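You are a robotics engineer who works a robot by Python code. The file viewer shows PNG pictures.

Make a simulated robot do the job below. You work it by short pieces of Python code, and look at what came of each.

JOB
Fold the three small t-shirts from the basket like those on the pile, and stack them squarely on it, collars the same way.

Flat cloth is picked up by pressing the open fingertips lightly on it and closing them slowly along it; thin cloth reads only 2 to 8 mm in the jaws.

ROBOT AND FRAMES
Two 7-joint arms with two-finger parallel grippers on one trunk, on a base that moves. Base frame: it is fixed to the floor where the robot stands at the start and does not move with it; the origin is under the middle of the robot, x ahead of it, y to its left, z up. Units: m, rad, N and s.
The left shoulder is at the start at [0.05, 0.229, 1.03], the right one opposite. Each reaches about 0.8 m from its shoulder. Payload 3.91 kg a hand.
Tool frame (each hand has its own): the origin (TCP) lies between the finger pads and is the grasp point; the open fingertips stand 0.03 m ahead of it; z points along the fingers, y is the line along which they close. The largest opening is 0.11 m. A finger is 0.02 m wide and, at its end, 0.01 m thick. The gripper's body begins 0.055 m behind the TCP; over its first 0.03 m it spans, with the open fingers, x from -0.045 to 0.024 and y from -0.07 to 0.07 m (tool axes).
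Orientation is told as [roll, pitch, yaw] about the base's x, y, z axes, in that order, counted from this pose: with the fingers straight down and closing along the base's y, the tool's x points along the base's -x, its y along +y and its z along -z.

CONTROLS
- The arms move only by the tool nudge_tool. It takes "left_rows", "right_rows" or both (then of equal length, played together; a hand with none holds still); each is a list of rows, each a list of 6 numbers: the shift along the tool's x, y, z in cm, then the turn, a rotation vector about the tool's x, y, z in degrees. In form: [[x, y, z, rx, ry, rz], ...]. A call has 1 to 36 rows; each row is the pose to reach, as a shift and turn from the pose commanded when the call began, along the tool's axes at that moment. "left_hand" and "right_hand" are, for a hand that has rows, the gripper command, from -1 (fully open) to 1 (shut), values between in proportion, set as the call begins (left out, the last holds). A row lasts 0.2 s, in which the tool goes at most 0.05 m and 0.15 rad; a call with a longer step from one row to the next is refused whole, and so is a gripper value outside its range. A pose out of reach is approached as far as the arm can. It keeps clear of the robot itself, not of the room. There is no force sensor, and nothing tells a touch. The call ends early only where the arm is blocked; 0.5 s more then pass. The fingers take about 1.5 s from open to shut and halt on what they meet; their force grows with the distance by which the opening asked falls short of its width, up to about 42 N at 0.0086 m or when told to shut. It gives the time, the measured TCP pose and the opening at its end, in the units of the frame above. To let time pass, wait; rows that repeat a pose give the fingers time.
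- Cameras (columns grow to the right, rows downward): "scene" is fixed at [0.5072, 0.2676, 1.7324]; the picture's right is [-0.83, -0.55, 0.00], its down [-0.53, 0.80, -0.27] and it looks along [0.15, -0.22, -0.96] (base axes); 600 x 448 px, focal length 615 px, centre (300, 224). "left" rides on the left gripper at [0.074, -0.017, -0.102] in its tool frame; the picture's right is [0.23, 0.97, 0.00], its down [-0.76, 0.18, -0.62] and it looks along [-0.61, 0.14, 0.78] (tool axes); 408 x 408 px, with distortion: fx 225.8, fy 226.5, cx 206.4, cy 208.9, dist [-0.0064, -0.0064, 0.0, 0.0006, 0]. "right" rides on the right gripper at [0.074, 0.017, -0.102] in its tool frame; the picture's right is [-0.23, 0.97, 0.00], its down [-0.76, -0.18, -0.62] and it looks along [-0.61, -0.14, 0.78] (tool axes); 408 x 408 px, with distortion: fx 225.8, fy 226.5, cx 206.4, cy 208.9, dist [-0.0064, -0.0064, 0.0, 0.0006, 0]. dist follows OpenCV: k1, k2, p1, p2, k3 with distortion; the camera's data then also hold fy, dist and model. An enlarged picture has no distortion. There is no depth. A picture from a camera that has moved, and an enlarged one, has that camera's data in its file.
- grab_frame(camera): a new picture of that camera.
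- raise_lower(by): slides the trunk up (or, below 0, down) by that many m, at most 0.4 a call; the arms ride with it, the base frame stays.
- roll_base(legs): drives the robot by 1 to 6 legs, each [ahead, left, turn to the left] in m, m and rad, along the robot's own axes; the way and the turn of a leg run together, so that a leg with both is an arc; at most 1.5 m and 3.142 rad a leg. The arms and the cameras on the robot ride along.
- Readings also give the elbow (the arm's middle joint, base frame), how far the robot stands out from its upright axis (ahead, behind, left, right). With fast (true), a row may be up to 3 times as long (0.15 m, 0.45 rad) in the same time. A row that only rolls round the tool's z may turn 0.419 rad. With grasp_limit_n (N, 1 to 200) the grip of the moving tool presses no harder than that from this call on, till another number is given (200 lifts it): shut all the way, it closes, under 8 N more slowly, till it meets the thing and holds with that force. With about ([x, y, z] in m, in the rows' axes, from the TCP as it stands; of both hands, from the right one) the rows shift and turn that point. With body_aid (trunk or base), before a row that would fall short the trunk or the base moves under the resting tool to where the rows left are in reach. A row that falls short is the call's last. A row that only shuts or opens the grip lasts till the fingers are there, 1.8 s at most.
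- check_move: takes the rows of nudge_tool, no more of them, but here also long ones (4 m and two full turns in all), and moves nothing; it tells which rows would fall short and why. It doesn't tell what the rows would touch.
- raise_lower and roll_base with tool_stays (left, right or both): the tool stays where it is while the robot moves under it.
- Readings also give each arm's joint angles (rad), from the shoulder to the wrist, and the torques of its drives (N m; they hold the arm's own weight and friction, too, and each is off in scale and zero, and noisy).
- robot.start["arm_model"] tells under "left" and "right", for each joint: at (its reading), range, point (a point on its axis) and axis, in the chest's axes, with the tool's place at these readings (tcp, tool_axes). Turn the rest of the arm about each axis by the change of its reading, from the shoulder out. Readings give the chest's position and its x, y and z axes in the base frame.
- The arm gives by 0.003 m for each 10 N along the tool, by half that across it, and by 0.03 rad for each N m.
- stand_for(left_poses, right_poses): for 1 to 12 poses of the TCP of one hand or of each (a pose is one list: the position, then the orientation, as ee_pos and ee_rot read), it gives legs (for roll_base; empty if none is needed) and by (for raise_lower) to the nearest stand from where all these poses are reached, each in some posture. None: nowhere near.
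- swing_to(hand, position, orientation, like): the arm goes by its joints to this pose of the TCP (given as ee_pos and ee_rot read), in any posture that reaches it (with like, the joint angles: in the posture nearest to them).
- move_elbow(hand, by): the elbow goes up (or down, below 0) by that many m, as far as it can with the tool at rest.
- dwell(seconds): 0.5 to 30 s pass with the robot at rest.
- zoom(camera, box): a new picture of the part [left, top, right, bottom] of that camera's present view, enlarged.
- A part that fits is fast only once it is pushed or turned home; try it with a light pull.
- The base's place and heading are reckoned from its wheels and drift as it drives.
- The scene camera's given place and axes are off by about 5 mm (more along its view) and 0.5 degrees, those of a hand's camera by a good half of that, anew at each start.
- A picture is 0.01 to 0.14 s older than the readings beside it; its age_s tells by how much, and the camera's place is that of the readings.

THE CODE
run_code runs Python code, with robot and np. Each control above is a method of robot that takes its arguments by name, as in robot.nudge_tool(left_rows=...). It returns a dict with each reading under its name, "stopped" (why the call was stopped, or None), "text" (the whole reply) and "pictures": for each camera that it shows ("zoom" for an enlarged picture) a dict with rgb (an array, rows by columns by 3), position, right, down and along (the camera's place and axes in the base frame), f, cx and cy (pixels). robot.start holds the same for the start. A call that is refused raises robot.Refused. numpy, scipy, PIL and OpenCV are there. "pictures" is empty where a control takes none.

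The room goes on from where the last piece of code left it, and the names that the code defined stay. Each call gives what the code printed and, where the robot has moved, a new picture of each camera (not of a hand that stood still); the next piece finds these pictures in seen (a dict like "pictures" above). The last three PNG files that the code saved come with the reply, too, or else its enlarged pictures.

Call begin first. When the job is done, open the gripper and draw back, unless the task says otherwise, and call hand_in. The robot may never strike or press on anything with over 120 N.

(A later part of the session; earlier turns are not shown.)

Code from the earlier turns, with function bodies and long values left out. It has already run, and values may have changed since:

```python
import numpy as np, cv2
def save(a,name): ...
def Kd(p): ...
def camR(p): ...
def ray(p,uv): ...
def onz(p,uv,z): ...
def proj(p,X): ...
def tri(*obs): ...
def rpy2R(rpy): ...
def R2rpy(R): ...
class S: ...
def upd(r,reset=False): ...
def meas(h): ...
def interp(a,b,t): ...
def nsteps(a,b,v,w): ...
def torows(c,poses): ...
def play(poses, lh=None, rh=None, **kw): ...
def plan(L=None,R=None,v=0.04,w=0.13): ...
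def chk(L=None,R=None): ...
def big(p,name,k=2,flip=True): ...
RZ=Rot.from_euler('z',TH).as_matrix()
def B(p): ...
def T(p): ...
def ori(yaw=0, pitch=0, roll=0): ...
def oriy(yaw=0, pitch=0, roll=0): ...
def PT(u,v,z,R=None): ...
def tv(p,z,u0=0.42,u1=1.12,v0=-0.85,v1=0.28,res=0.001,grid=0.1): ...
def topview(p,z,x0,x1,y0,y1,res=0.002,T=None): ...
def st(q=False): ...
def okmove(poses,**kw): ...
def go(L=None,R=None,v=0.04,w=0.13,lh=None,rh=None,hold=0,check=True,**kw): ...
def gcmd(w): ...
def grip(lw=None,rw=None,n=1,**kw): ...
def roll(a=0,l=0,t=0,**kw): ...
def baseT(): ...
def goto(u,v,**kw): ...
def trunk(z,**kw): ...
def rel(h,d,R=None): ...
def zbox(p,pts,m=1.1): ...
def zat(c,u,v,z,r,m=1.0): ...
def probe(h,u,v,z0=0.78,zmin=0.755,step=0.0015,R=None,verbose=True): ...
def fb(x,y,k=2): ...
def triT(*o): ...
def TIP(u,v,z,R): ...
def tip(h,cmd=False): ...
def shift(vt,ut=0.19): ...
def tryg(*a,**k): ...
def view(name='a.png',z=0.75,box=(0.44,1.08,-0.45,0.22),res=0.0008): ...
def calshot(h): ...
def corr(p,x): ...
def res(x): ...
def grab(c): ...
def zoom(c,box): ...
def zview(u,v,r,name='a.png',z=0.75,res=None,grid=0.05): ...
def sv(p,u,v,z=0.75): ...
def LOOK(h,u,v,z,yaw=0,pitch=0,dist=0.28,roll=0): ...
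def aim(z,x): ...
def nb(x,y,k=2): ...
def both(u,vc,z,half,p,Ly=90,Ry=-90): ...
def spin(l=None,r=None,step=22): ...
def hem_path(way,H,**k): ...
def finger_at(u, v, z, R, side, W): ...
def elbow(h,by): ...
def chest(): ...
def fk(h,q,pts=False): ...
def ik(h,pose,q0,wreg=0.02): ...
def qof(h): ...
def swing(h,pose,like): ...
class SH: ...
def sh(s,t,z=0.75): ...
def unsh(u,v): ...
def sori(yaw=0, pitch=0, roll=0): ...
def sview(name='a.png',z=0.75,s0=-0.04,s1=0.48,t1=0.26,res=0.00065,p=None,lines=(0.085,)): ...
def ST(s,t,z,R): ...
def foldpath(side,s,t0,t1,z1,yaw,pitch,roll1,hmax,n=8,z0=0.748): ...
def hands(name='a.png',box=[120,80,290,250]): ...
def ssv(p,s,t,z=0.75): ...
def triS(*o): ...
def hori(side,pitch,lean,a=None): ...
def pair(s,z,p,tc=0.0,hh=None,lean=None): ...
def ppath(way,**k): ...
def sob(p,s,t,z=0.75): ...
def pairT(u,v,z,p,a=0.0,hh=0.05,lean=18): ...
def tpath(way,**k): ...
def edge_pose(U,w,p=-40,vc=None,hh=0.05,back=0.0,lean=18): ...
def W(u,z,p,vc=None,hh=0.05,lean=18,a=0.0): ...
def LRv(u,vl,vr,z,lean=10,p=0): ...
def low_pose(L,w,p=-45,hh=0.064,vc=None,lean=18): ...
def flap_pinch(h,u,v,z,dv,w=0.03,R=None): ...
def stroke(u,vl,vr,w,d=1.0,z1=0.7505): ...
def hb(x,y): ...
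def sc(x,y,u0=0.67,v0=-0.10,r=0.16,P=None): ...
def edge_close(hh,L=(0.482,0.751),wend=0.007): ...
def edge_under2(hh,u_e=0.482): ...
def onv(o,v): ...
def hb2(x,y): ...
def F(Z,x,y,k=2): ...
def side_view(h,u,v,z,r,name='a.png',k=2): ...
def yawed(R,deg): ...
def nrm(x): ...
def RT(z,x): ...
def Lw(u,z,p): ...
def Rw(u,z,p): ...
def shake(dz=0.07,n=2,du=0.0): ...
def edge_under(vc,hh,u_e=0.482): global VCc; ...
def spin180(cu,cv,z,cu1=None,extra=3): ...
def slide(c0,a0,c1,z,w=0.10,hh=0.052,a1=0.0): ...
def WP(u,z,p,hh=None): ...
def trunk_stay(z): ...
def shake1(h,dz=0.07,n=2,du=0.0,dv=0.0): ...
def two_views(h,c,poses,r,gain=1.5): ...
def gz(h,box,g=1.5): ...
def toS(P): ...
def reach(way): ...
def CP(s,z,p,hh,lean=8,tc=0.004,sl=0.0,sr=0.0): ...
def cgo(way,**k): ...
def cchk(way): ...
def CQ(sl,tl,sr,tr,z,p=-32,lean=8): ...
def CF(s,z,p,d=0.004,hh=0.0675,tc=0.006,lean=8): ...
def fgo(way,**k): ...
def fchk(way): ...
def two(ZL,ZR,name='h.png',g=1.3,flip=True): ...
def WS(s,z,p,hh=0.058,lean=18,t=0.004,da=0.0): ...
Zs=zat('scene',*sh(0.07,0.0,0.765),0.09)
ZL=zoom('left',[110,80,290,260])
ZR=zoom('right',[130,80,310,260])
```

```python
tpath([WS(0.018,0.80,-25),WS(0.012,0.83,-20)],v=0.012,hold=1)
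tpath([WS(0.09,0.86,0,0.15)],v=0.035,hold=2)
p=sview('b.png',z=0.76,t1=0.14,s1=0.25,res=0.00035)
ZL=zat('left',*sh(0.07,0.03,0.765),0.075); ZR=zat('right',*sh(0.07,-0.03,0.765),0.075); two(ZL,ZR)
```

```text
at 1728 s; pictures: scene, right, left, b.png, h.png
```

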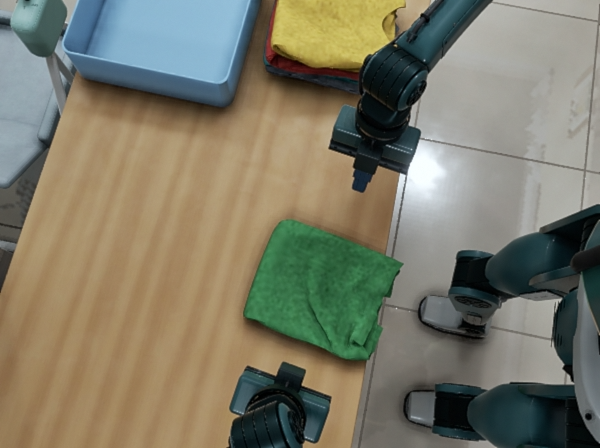

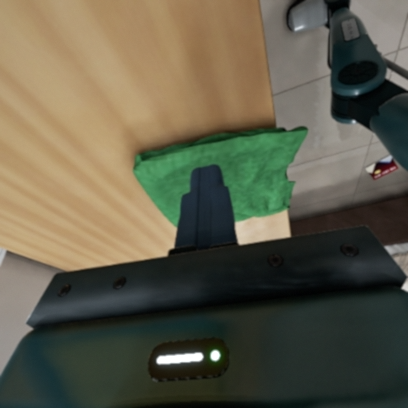

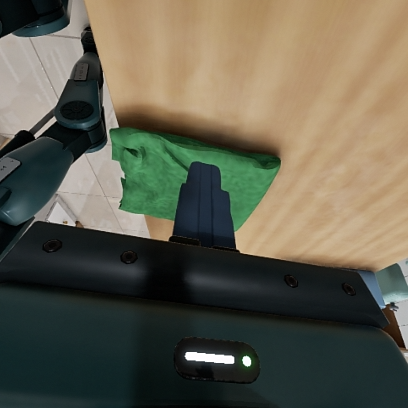

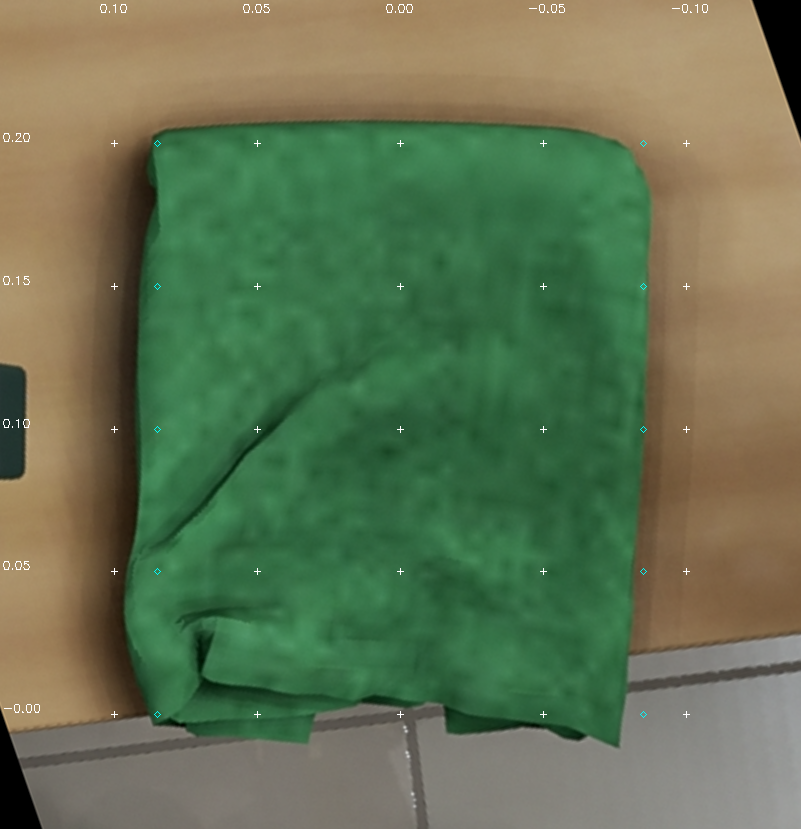

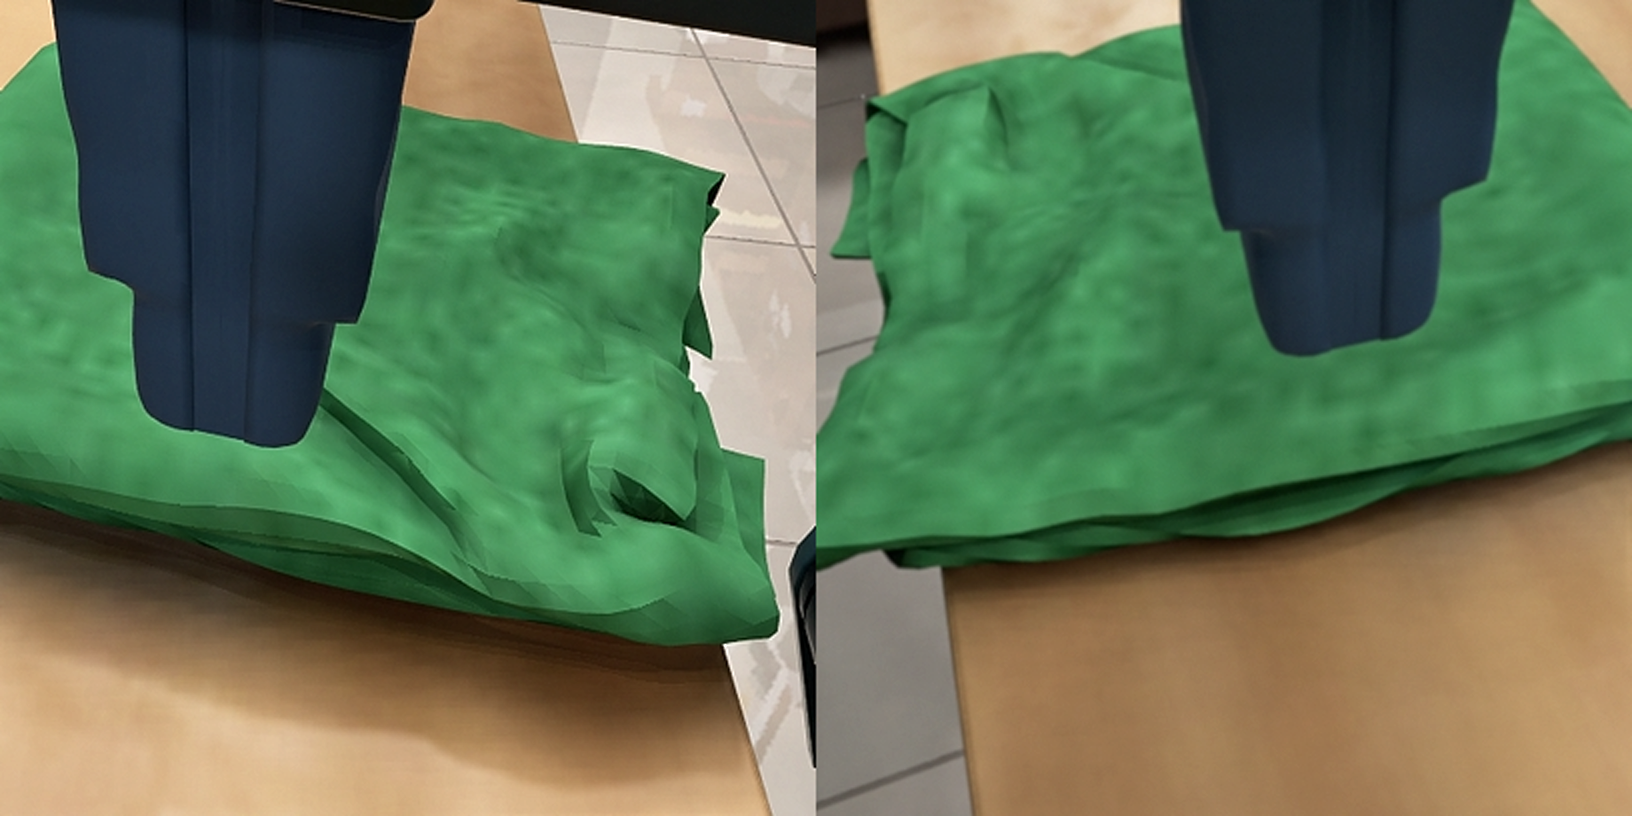

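```python
HL=hori(1,0,22); HR=hori(-1,0,22)
go(R=ST(0.14,-0.055,0.80,HR),L=ST(0.085,0.045,0.80,HL),v=0.035,hold=1)
go(R=ST(0.14,-0.055,0.753,HR),L=ST(0.085,0.042,0.762,HL),v=0.008,hold=1)
print(tip('left'),tip('right'))
go(L=[ST(0.05,0.05,0.761,HL),ST(0.025,0.058,0.759,HL),ST(0.012,0.072,0.759,HL),ST(0.010,0.078,0.79,HL)],v=0.007,hold=1)
go(L=ST(0.09,0.17,0.85,hori(1,0,25)),v=0.035,hold=2)
p=sview('b.png',z=0.76,t1=0.14,s1=0.25,res=0.00035)
ZL=zat('left',*sh(0.05,0.04,0.765),0.06); save(np.clip(cv2.resize(ZL['rgb'][::-1,::-1],None,fx=2,fy=2,interpolation=cv2.INTER_CUBIC)*1.3,0,255).astype(np.uint8),'a.png')
```

```text
[ 0.5646 -0.0618  0.7628] [ 0.6093 -0.1618  0.7543]
at 1737 s; pictures: scene, right, left, b.png, a.png
```

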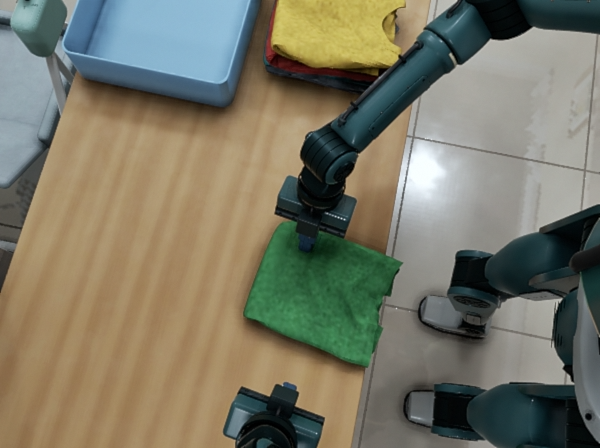

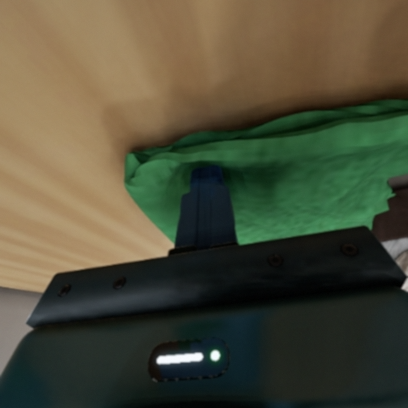

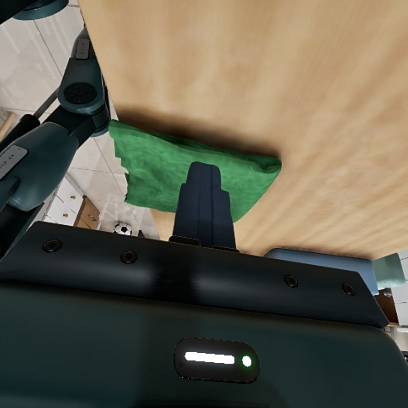

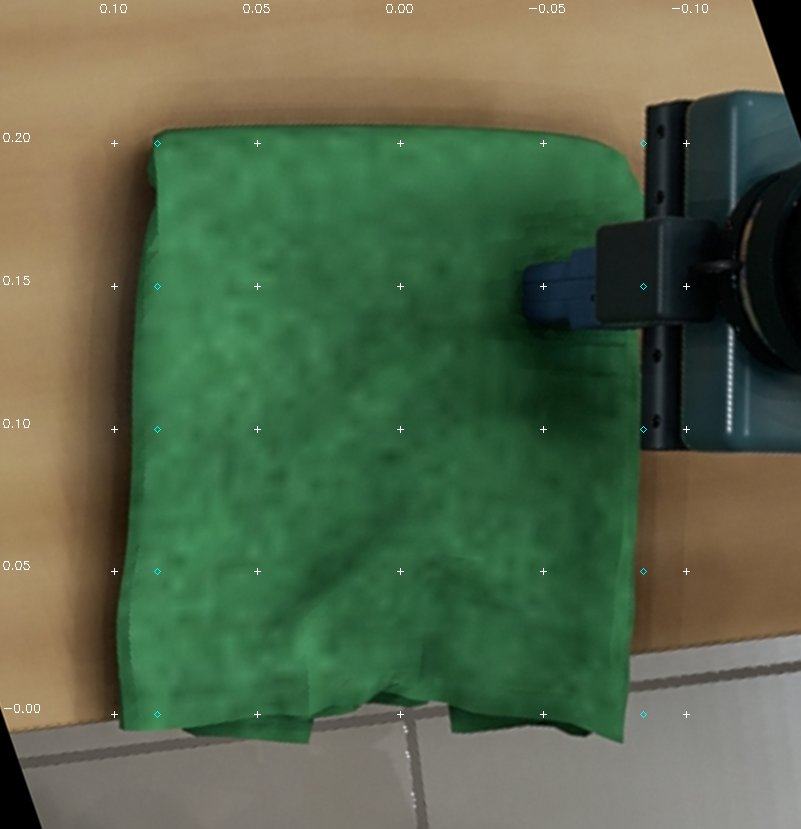

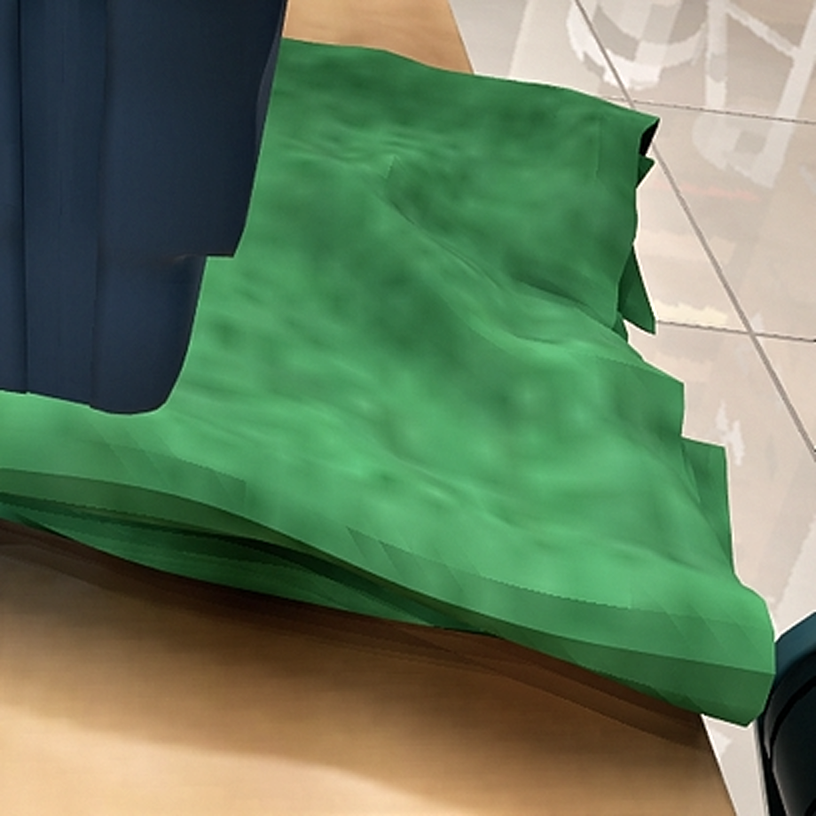

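```python
go(R=ST(0.14,-0.06,0.81,HR),v=0.02)
trunk_stay(1.22)
c=sh(0.108,0.004,0.75); print(c)
slide((c[0],c[1]),np.radians(-8.3),(0.560,-0.10),0.752,w=0.095)
Z=zview(0.56,-0.10,0.15,'z1.png',0.755)
```

```text
None [0.2139, -0.033, 1.2215] [0.5825 0.0644 0.8496] [ 0.6089 -0.1667  0.8109]
[ 0.5807 -0.1024  0.75  ]
at 1746 s; pictures: scene, right, left, z1.png
```

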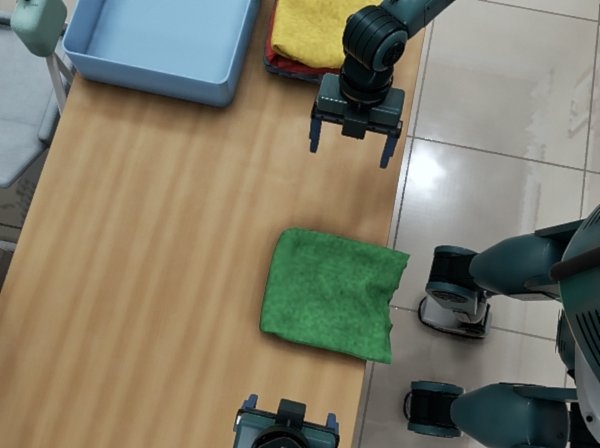

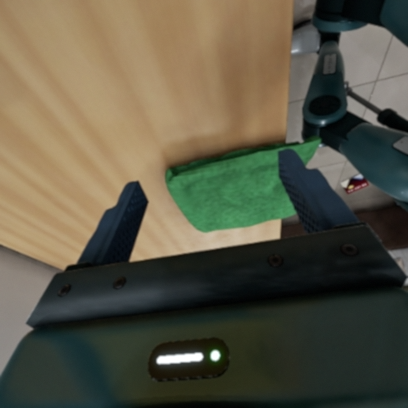

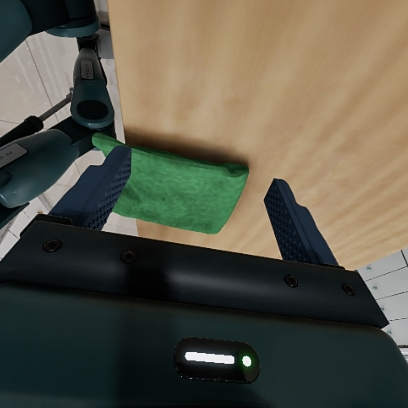

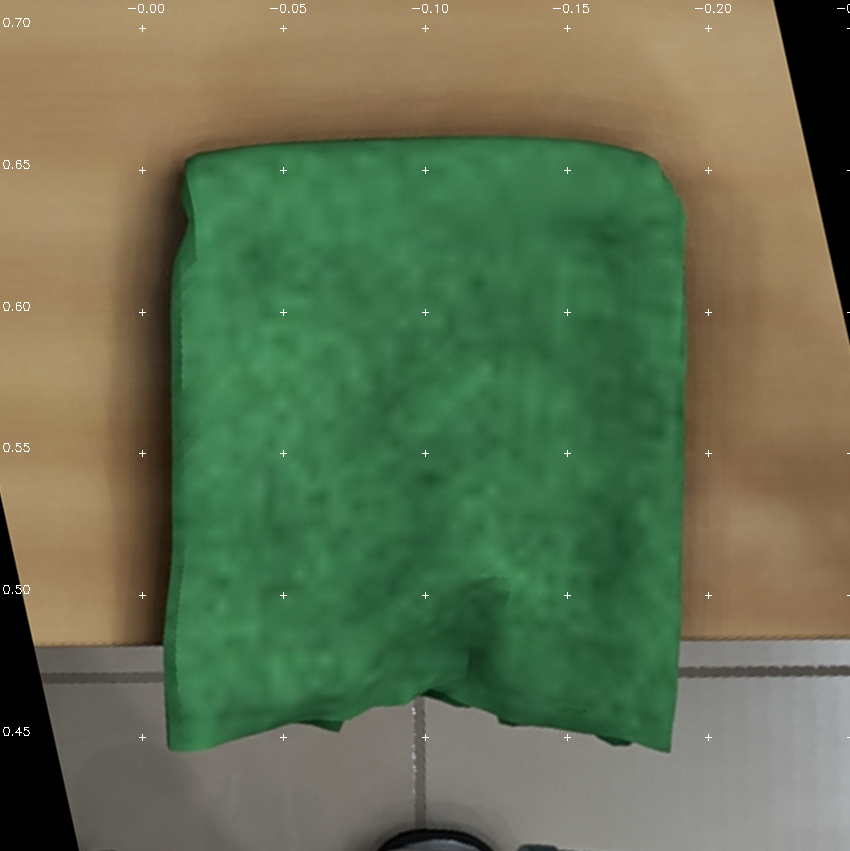

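```python
HE=0.056
edge_under(-0.099,HE)
ZL=zoom('left',[40,80,200,240]); ZR=zoom('right',[220,80,380,240]); two(ZL,ZR,g=1.5,flip=False)
```

```text
!! short/stopped: time_s: 1752.5
left_ee_pos: [0.4714, 0.1516, 0.7762]
left_ee_rot: [0.773, -0.227, -1.402]
left_grip_width: 0.11
left_joint angles: [0.81, 0.627, -2.035, 2.026, -0.349, -1.131, 0.433]
left_joint torques: [6.82, -0.49, 2.74, 3.1, -0.63, 0.0, -0.16]
left_elbow: [0.2724, 0.4262, 1.0378]
right_ee_pos: [0.5221, 0.0342, 0.7966]
right_ee_rot: [-0.76, -0.231, 2.162]
right_grip_width: 0.11
right_joint angles: [0.431, 0.682, -1.569, 2.091, -0.33, -1.122, 0.077]
right_joint torques: [5.68, 1.07, 3.68, 4.25, -1.1, 0.18, -0.02]
right_elbow: [0.5218, -0.3461, 0.9917]
left joints allow a turn about the tool's z of: [3.84, -3.665]
right joints allow a turn about the tool's z of: [2.269, -4.014]
trunk travel left (down, up): [-0.44, 0.063]
robot x, y, heading: [0.2174, -0.031, 0.408]
stands out: [0.378, 0.295, 0.465, 0.467]
chest position: [0.2155, -0.0316, 1.2216]
chest axes: [[0.9179, 0.3967, 0.0], [-0.
Traceback (most recent call last):
  File "code341", line 2, in <module>
    edge_under(-0.099,HE)
    ~~~~~~~~~~^^^^^^^^^^^
  File "code247", line 5, in edge_under
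    edge_under2(hh,u_e)
    ~~~~~~~~~~~^^^^^^^^
  File "code187", line 2, in edge_under2
    tpath([low_pose((0.435,0.735),0.11,-40,hh),low_pose((0.441,0.706),0.11,-41,hh),low_pose((u_e-0.006,0.703),0.11,-43,hh),low_pose((u_e-0.005,0.725),0.11,-43,hh),low_pose((u_e-0.005,0.748),0.11,-43,hh)],v=0.011,hold=1)
    ~~~~~^^^^^^^^^^^^^^^^^^^^^^^^^^^^^^^^^^^^^^^^^^^^^^^^^^^^^^^^^^^^^^^^^^^^^^^^^^^^^^^^^^^^^^^^^^^^^^^^^^^^^^^^^^^^^^^^^^^^^^^^^^^^^^^^^^^^^^^^^^^^^^^^^^^^^^^^^^^^^^^^^^^^^^^^^^^^^^^^^^^^^^^^^^^^^^^^^^^^^^^^^^^^^^^^^^
  File "code134", line 5, in tpath
    LR=[pairT(*w) for w in way]; return go([a for a,b in LR],[b for a,b in LR],**k)
                                        ~~^^^^^^^^^^^^^^^^^^^^^^^^^^^^^^^^^^^^^^^^^
RuntimeError: move fell short
at 1753 s; pictures: scene, right, left
```

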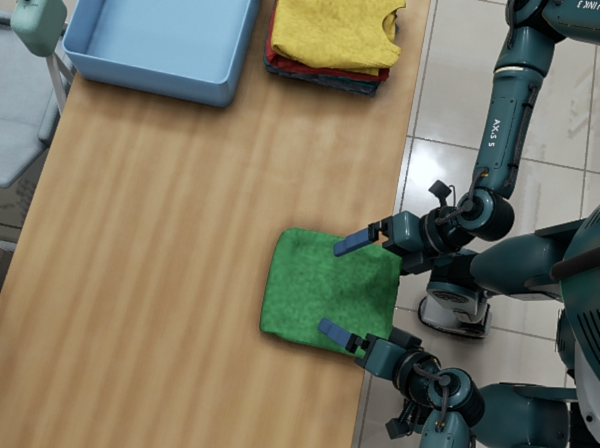

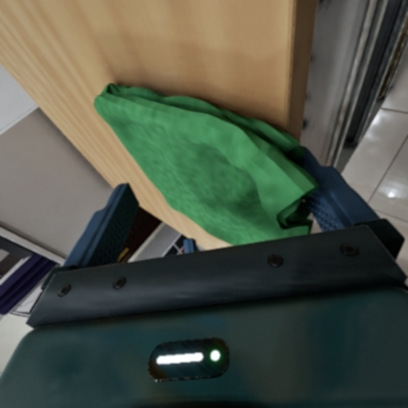

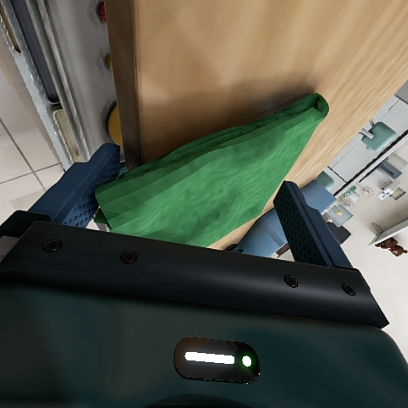

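```python
print(S.last['stopped']); print(S.last['text'][-900:])
print(tip('left'),tip('right'))
for h in ('left','right'):
    P=np.array(S.last[h+'_ee_pos']); print(h,'cmd',T(S.cmd[h][0]),'is',T(P))
ZL=zoom('left',[40,80,200,240]); ZR=zoom('right',[220,80,380,240]); two(ZL,ZR,g=1.5,flip=False)
```

```text
stopped in row 17 (left hand): the arm was blocked; the commanded pose is now the measured one
[0.81, 0.627, -2.035, 2.026, -0.349, -1.131, 0.433]
left_joint torques: [6.82, -0.49, 2.74, 3.1, -0.63, 0.0, -0.16]
left_elbow: [0.2724, 0.4262, 1.0378]
right_ee_pos: [0.5221, 0.0342, 0.7966]
right_ee_rot: [-0.76, -0.231, 2.162]
right_grip_width: 0.11
right_joint angles: [0.431, 0.682, -1.569, 2.091, -0.33, -1.122, 0.077]
right_joint torques: [5.68, 1.07, 3.68, 4.25, -1.1, 0.18, -0.02]
right_elbow: [0.5218, -0.3461, 0.9917]
left joints allow a turn about the tool's z of: [3.84, -3.665]
right joints allow a turn about the tool's z of: [2.269, -4.014]
trunk travel left (down, up): [-0.44, 0.063]
robot x, y, heading: [0.2174, -0.031, 0.408]
stands out: [0.378, 0.295, 0.465, 0.467]
chest position: [0.2155, -0.0316, 1.2216]
chest axes: [[0.9179, 0.3967, 0.0], [-0.3967, 0.9179, 0.0], [0.0, 0.0, 1.0]]
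stopped in row 17 (left hand): the arm was blocked; the commanded pose is now the measured one
[ 0.5135 -0.0425  0.7553] [ 0.5169 -0.152   0.7754]
left cmd [ 0.494  -0.0334  0.7762] is [ 0.494  -0.0334  0.7762]
right cmd [ 0.4977 -0.1613  0.7966] is [ 0.4977 -0.1613  0.7966]
at 1753 s; pictures: h.png
```

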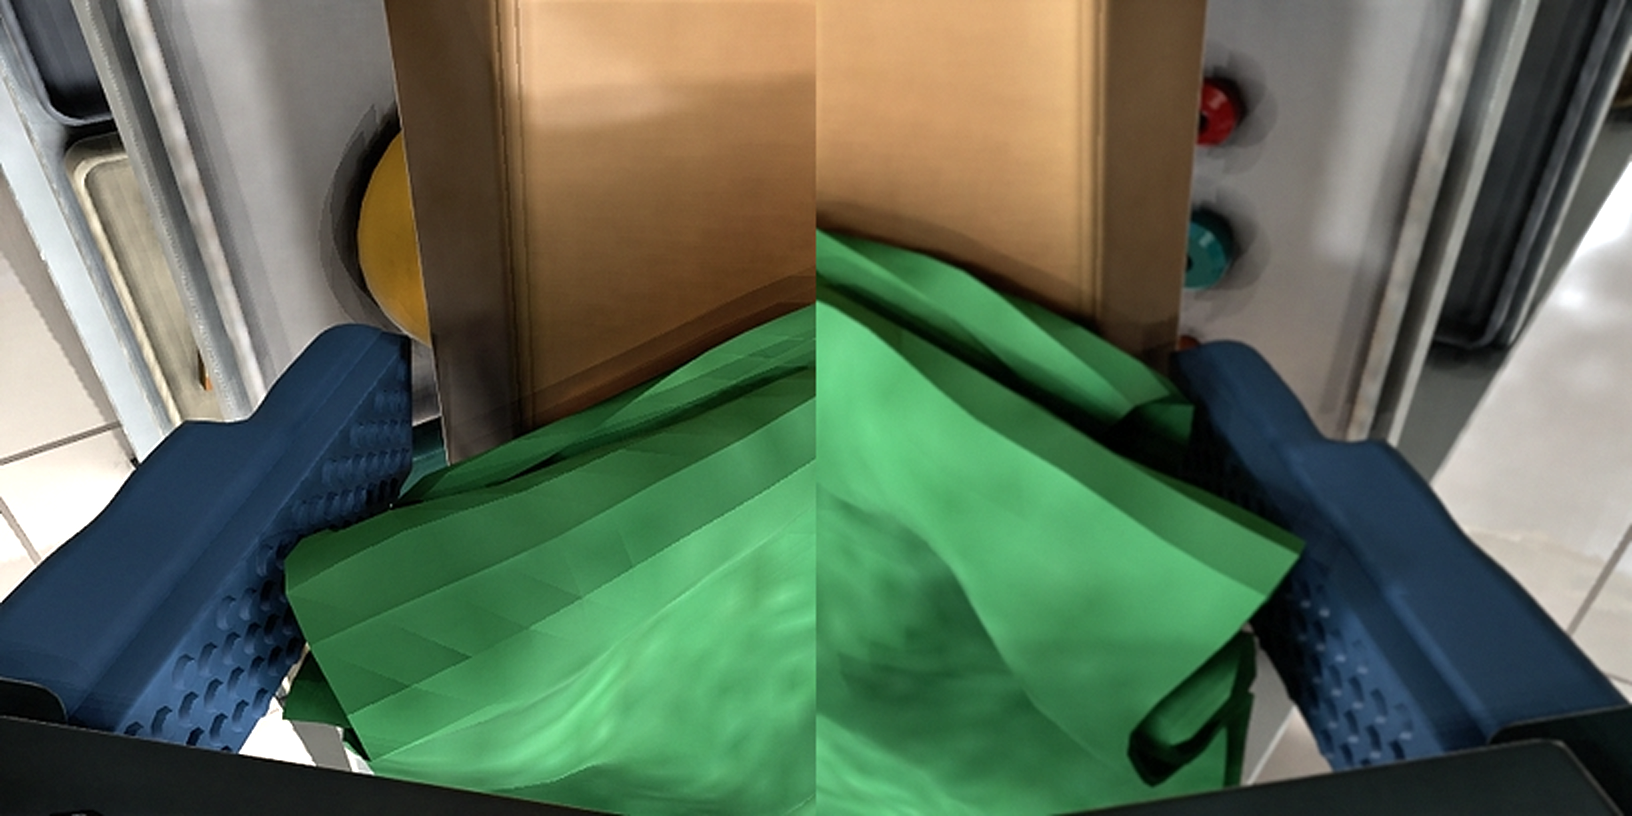

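```python
for nm,Z,pts in [('L',ZL,[(505,20),(522,400)]),('R',ZR,[(1104-816,20),(1098-816,320)])]:
    print(nm,'top',[np.round(T(onz(Z,(x/2,y/2),0.739)),4).tolist() for x,y in pts])
for z in (0.71,0.715,0.72):
    print(z,[np.round(T(onz(ZL,(x/2,y/2),z)),4).tolist() for x,y in [(386,20),(445,440)]],[np.round(T(onz(ZR,(x/2,y/2),z)),4).tolist() for x,y in [(1203-816,20),(1180-816,320)]])
def lowtip(h,w=0.11):
    P,R=S.cmd[h]; c=[P+R@np.array([x,y*w/2,0.03]) for x in (-0.01,0.01) for y in (-1,1)]
    c=[T(q) for q in c]; c.sort(key=lambda q:q[2]); return np.round(c[:2],4)
print(lowtip('left'),lowtip('right'))
```

```text
L top [[0.4733, 0.0163, 0.739], [0.4742, -0.025, 0.739]]
R top [[0.4815, -0.2034, 0.739], [0.481, -0.17, 0.739]]
0.71 [[0.4765, -0.0004, 0.71], [0.4783, -0.0613, 0.71]] [[0.4853, -0.1865, 0.71], [0.484, -0.145, 0.71]]
0.715 [[0.4743, 0.0027, 0.715], [0.4761, -0.0554, 0.715]] [[0.4831, -0.1897, 0.715], [0.4819, -0.1499, 0.715]]
0.72 [[0.4721, 0.0059, 0.72], [0.4738, -0.0494, 0.72]] [[0.4809, -0.1928, 0.72], [0.4798, -0.1548, 0.72]]
[[ 0.4753 -0.0333  0.7156]
 [ 0.4712 -0.0523  0.7201]] [[ 0.4782 -0.1615  0.7363]
 [ 0.474  -0.1425  0.7408]]
at 1753 s; pictures: none, as the robot has not moved
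```

```python
DL=-0.007
def tpo(way,dl=None,**k):
    dl=DL if dl is None else dl
    LR=[pairT(*w) for w in way]; off=RZ@np.array([dl,0,0])
    return go([(a[0]+off,a[1]) for a,b in LR],[b for a,b in LR],**k)
VCc=-0.099
a,b=pairT(*low_pose((0.468,0.717),0.11,-43,HE)); go(L=a,v=0.005,hold=1)
a,b=pairT(*low_pose((0.468,0.742),0.11,-43,HE)); go(L=a,v=0.008,hold=1)
tpo([low_pose((0.476,0.749),0.11,-43,HE)],v=0.005,hold=1)
tpo([low_pose((0.484,0.7515),0.11,-43,HE)],v=0.004,hold=2)
print(lowtip('left'),lowtip('right'),tip('left'),tip('right'))
ZL=zoom('left',[40,80,200,240]); ZR=zoom('right',[220,80,380,240]); two(ZL,ZR,g=1.5,flip=False)
```

```text
!! short/stopped: time_s: 1757.3
left_ee_pos: [0.4751, 0.1509, 0.8107]
left_ee_rot: [0.772, -0.229, -1.412]
left_grip_width: 0.11
left_joint angles: [0.88, 0.654, -2.025, 2.142, -0.267, -1.176, 0.375]
left_joint torques: [7.0, 0.37, 2.83, 3.04, -0.66, -0.04, -0.11]
left_elbow: [0.2747, 0.4355, 1.0508]
right_ee_pos: [0.5235, 0.032, 0.7962]
right_ee_rot: [-0.763, -0.229, 2.165]
right_grip_width: 0.1101
right_joint angles: [0.429, 0.691, -1.564, 2.1, -0.328, -1.121, 0.07]
right_joint torques: [10.37, 2.45, 7.27, 5.45, -2.58, -0.18, -0.13]
right_elbow: [0.5194, -0.3478, 0.9965]
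left joints allow a turn about the tool's z of: [3.84, -3.84]
right joints allow a turn about the tool's z of: [2.443, -4.014]
trunk travel left (down, up): [-0.44, 0.063]
robot x, y, heading: [0.2171, -0.0311, 0.408]
stands out: [0.381, 0.295, 0.472, 0.469]
chest position: [0.2163, -0.0324, 1.2196]
chest axes: [[0.9179, 0.3967, 0.0004
Traceback (most recent call last):
  File "code344", line 10, in <module>
    tpo([low_pose((0.484,0.7515),0.11,-43,HE)],v=0.004,hold=2)
    ~~~^^^^^^^^^^^^^^^^^^^^^^^^^^^^^^^^^^^^^^^^^^^^^^^^^^^^^^^
  File "code344", line 5, in tpo
    return go([(a[0]+off,a[1]) for a,b in LR],[b for a,b in LR],**k)
RuntimeError: move fell short
at 1757 s; pictures: scene, left
```

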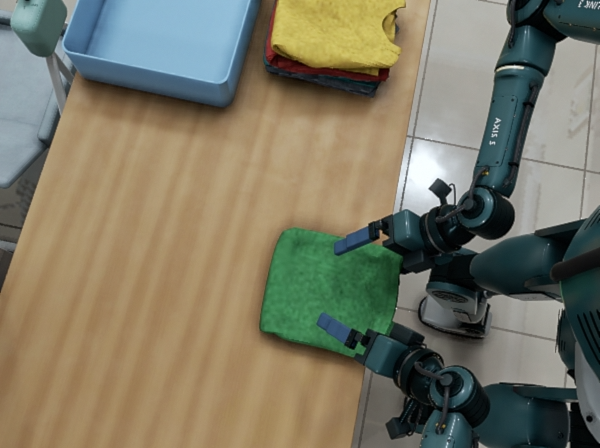

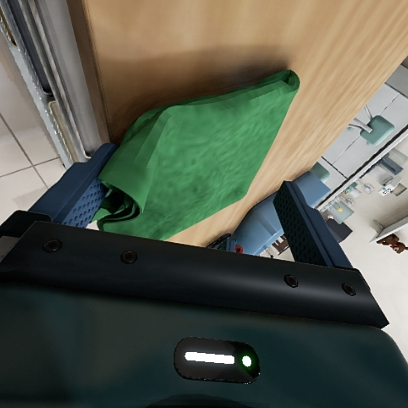

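```python
print(S.last['stopped'],lowtip('left'),lowtip('right'),S.last['text'][-300:])
for h in ('left','right'):
    print(h,T(S.cmd[h][0]),T(np.array(S.last[h+'_ee_pos'])))
P,R=S.cmd['right']
go(R=(P+RZ@np.array([-0.011,0,0]),R),v=0.004,hold=2)
print(S.last['right_joint torques'],lowtip('right'))
ZL=zoom('left',[40,80,200,240]); ZR=zoom('right',[220,80,380,240]); two(ZL,ZR,g=1.5,flip=False)
```

```text
None [[ 0.4783 -0.0352  0.7501]
 [ 0.4741 -0.0542  0.7547]] [[ 0.4788 -0.1642  0.7358]
 [ 0.4747 -0.1451  0.7403]] about the tool's z of: [2.443, -4.014]
trunk travel left (down, up): [-0.44, 0.063]
robot x, y, heading: [0.2171, -0.0311, 0.408]
stands out: [0.381, 0.295, 0.472, 0.469]
chest position: [0.2163, -0.0324, 1.2196]
chest axes: [[0.9179, 0.3967, 0.0004], [-0.3967, 0.9179, 0.0], [-0.0004, -0.0002, 1.0]]
left [ 0.4972 -0.0355  0.8107] [ 0.4972 -0.0355  0.8107]
right [ 0.4982 -0.1638  0.7962] [ 0.4982 -0.1638  0.7962]
[4.5, 1.36, 2.59, 5.52, -0.81, 0.21, 0.02] [[ 0.4678 -0.1642  0.7358]
 [ 0.4637 -0.1451  0.7403]]
at 1759 s; pictures: scene, right, h.png
```

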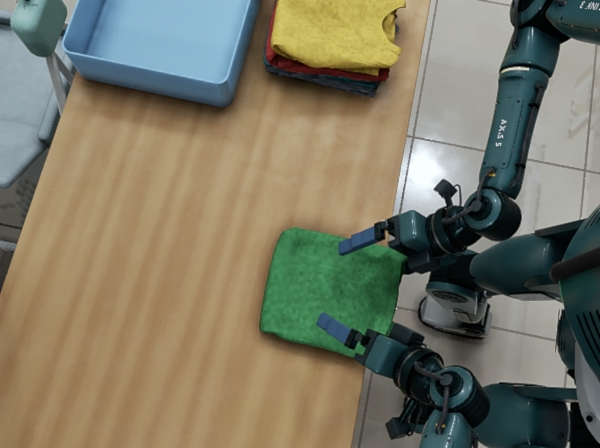

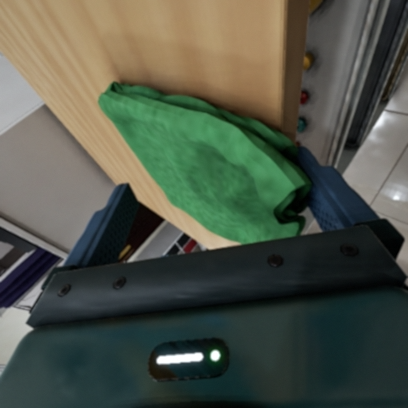

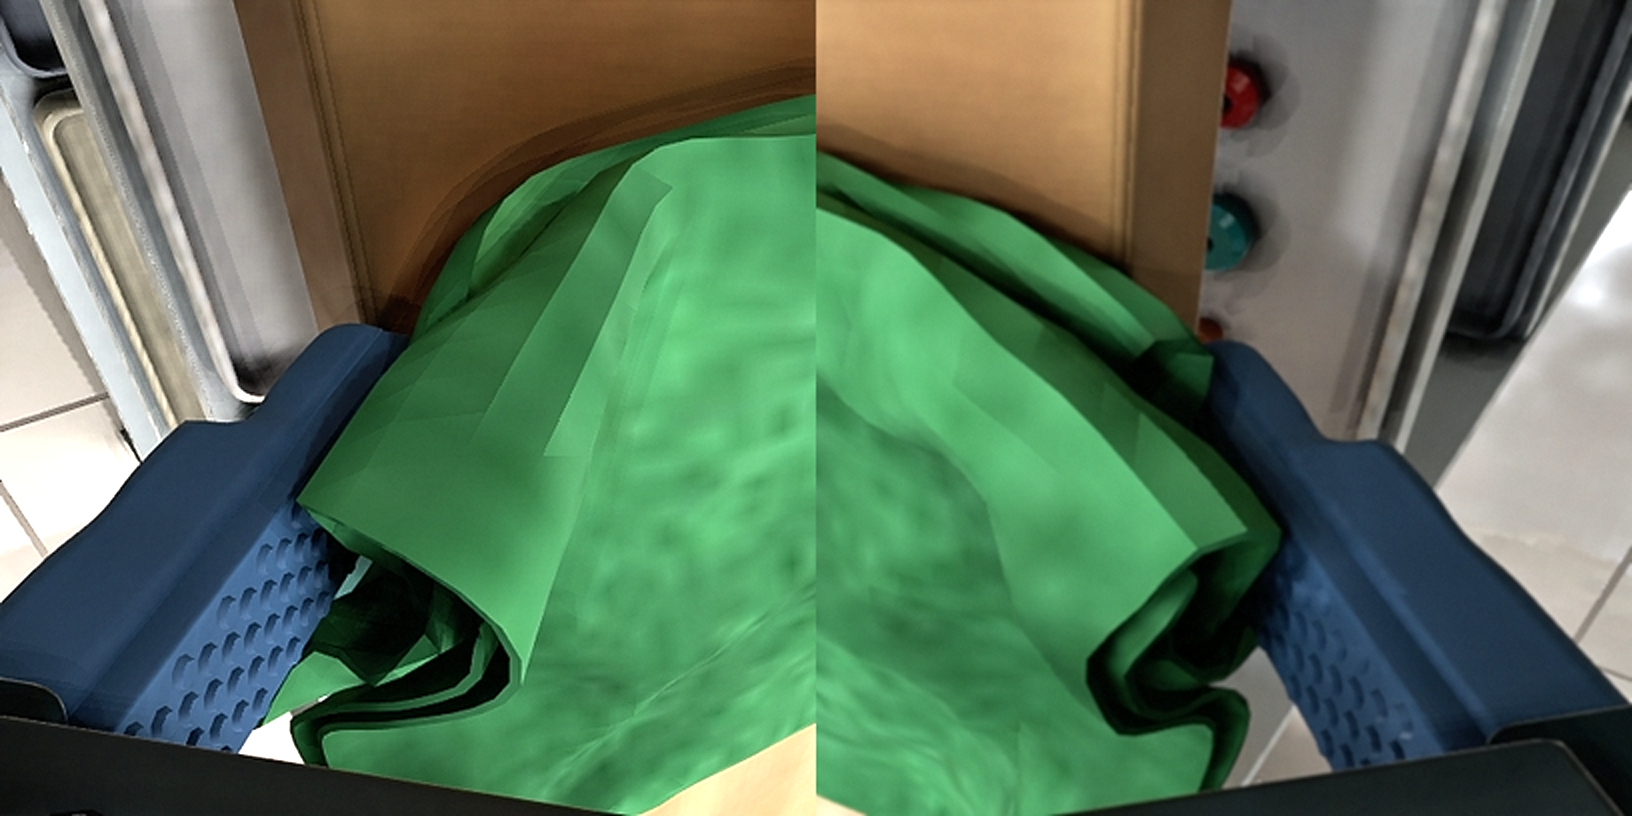

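```python
a,b=pairT(*low_pose((0.467,0.752),0.11,-43,HE)); go(R=b,v=0.005,hold=1)
DL=-0.004
tpo([low_pose((0.481,0.752),0.11,-43,HE)],v=0.004,hold=2)
print(lowtip('left'),lowtip('right'))
def edge_close2(hh,L,wend=0.007):
    for w in (0.08,0.05,0.032,0.02):
        tpo([low_pose(L,w,-43,hh)],v=0.007,lh=gcmd(w),rh=gcmd(w))
    tpo([low_pose(L,wend,-43,hh)],v=0.003,lh=1,rh=1,hold=3,grasp_limit_n=20)
    print(S.last['left_grip_width'],S.last['right_grip_width'])
ZL=zoom('left',[40,80,200,240]); ZR=zoom('right',[220,80,380,240]); two(ZL,ZR,'h1.png',g=1.5,flip=False)
edge_close2(HE,(0.481,0.7525))
tpo([W(0.490,0.79,-38,hh=HE),W(0.503,0.83,-29,hh=HE)],v=0.012,hold=2)
print(S.last['left_grip_width'],S.last['right_grip_width'])
ZL=zoom('left',[110,50,310,250]); ZR=zoom('right',[100,50,300,250]); two(ZL,ZR,'h2.png',g=1.5,flip=False)
```

```text
[[ 0.4791 -0.0335  0.7497]
 [ 0.4749 -0.0525  0.7543]] [[ 0.4831 -0.1645  0.7497]
 [ 0.4789 -0.1455  0.7543]]
0.007 0.0063
0.0067 0.0062
at 1768 s; pictures: scene, right, left, h1.png, h2.png
```

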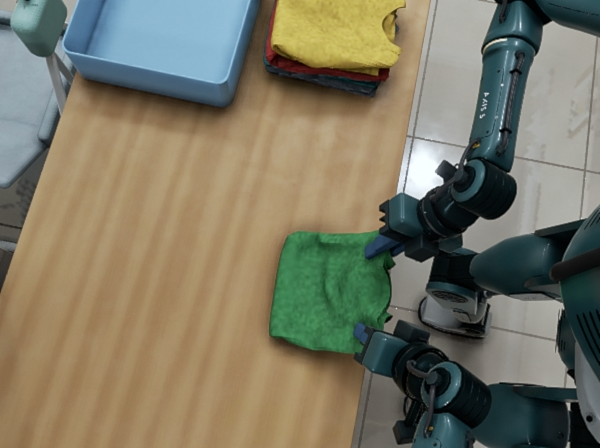

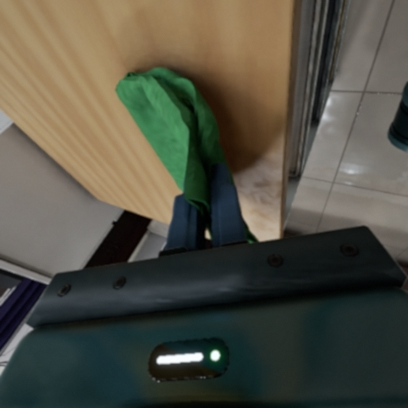

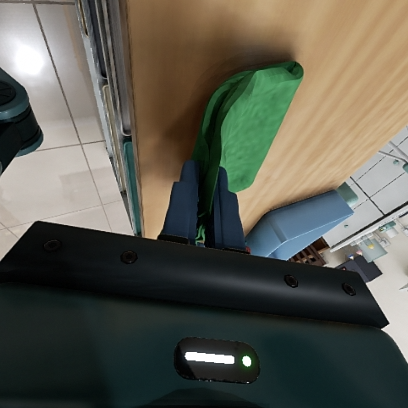

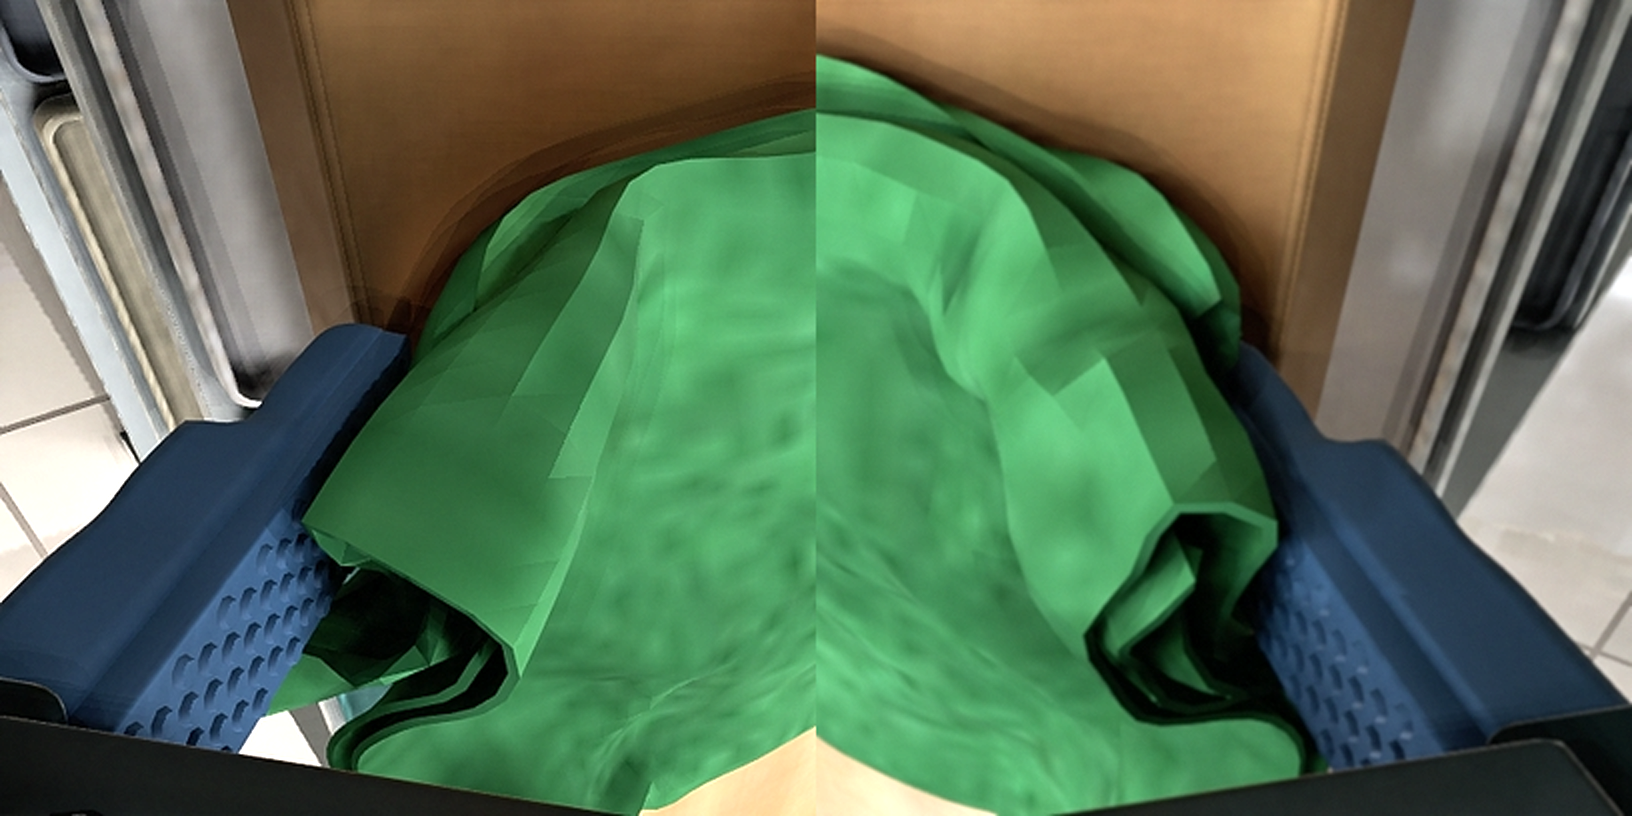

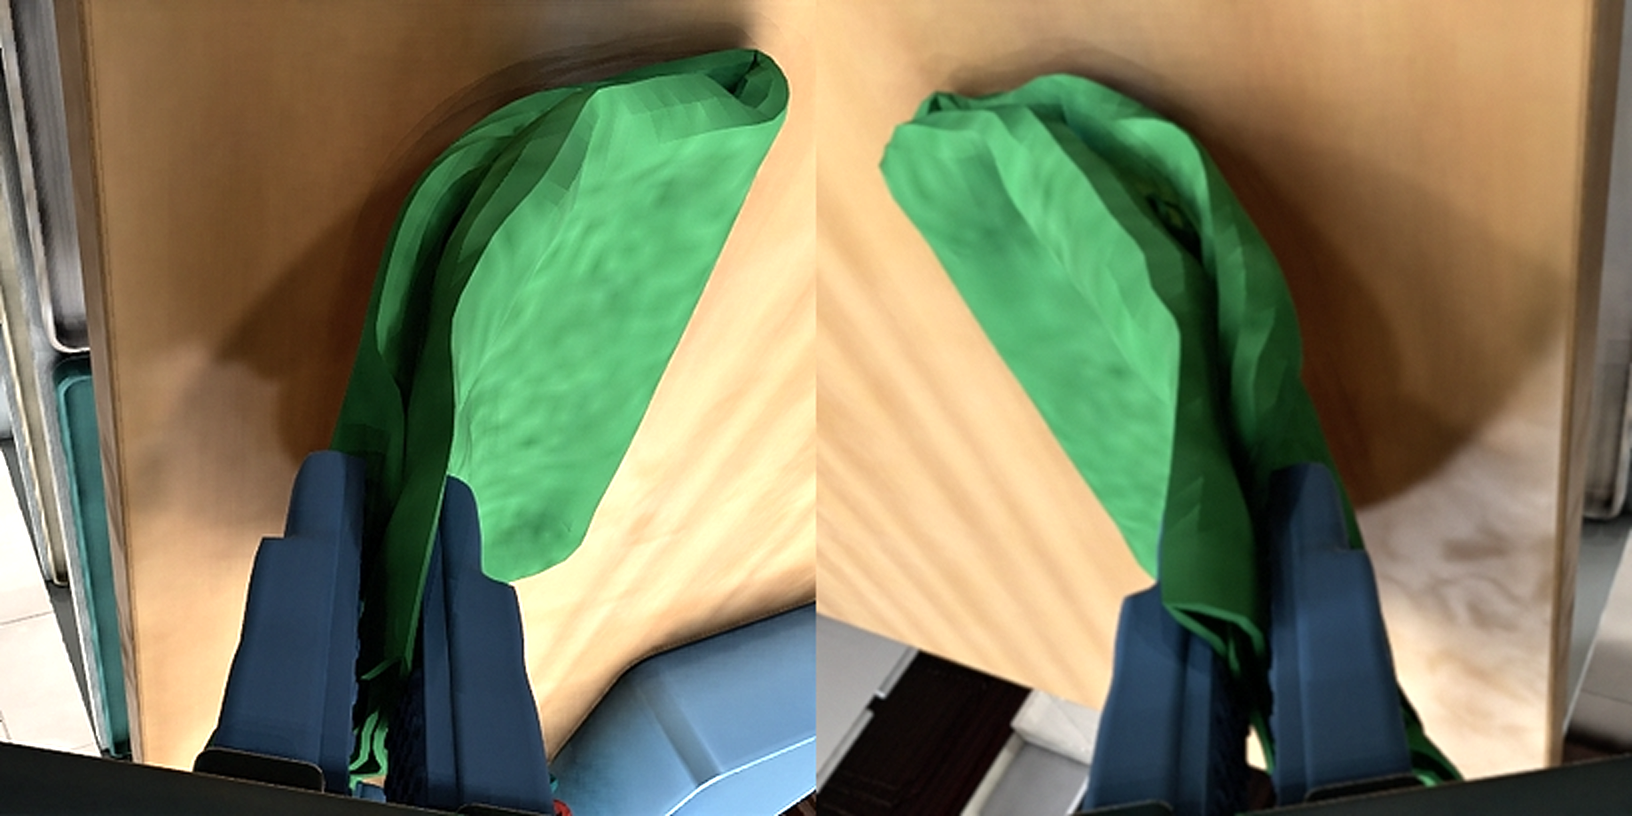

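```python
tpo([W(0.508,0.88,-15,hh=HE+0.002),W(0.52,0.925,-3,hh=HE+0.003)],v=0.015,hold=3)
trunk_stay(1.10)
HE2=HE+0.003
for p in (25,35,45):
    print(p,reach([W(0.56,0.905,8,hh=HE2),W(0.61,0.87,p*0.6,hh=HE2),W(0.66,0.82,p*0.85,hh=HE2),W(0.688,0.768,p,hh=HE2),W(0.72,0.772,p*0.8,hh=HE2),W(0.745,0.78,p*0.6,hh=HE2)]))
print(S.last['left_grip_width'],S.last['right_grip_width'])
ZL=zoom('left',[110,20,330,240]); ZR=zoom('right',[80,20,300,240]); two(ZL,ZR,'h2.png',g=1.5,flip=False)
```

```text
None [0.2156, -0.0329, 1.1004] [ 0.5162 -0.0396  0.9238] [ 0.522  -0.1573  0.929 ]
25 ok
35 ok
45 [('left', 'the arm is stretched', '0.028'), ('right', 'the arm is stretched', '0.017')]
0.0066 0.0062
at 1773 s; pictures: scene, right, left, h2.png
```

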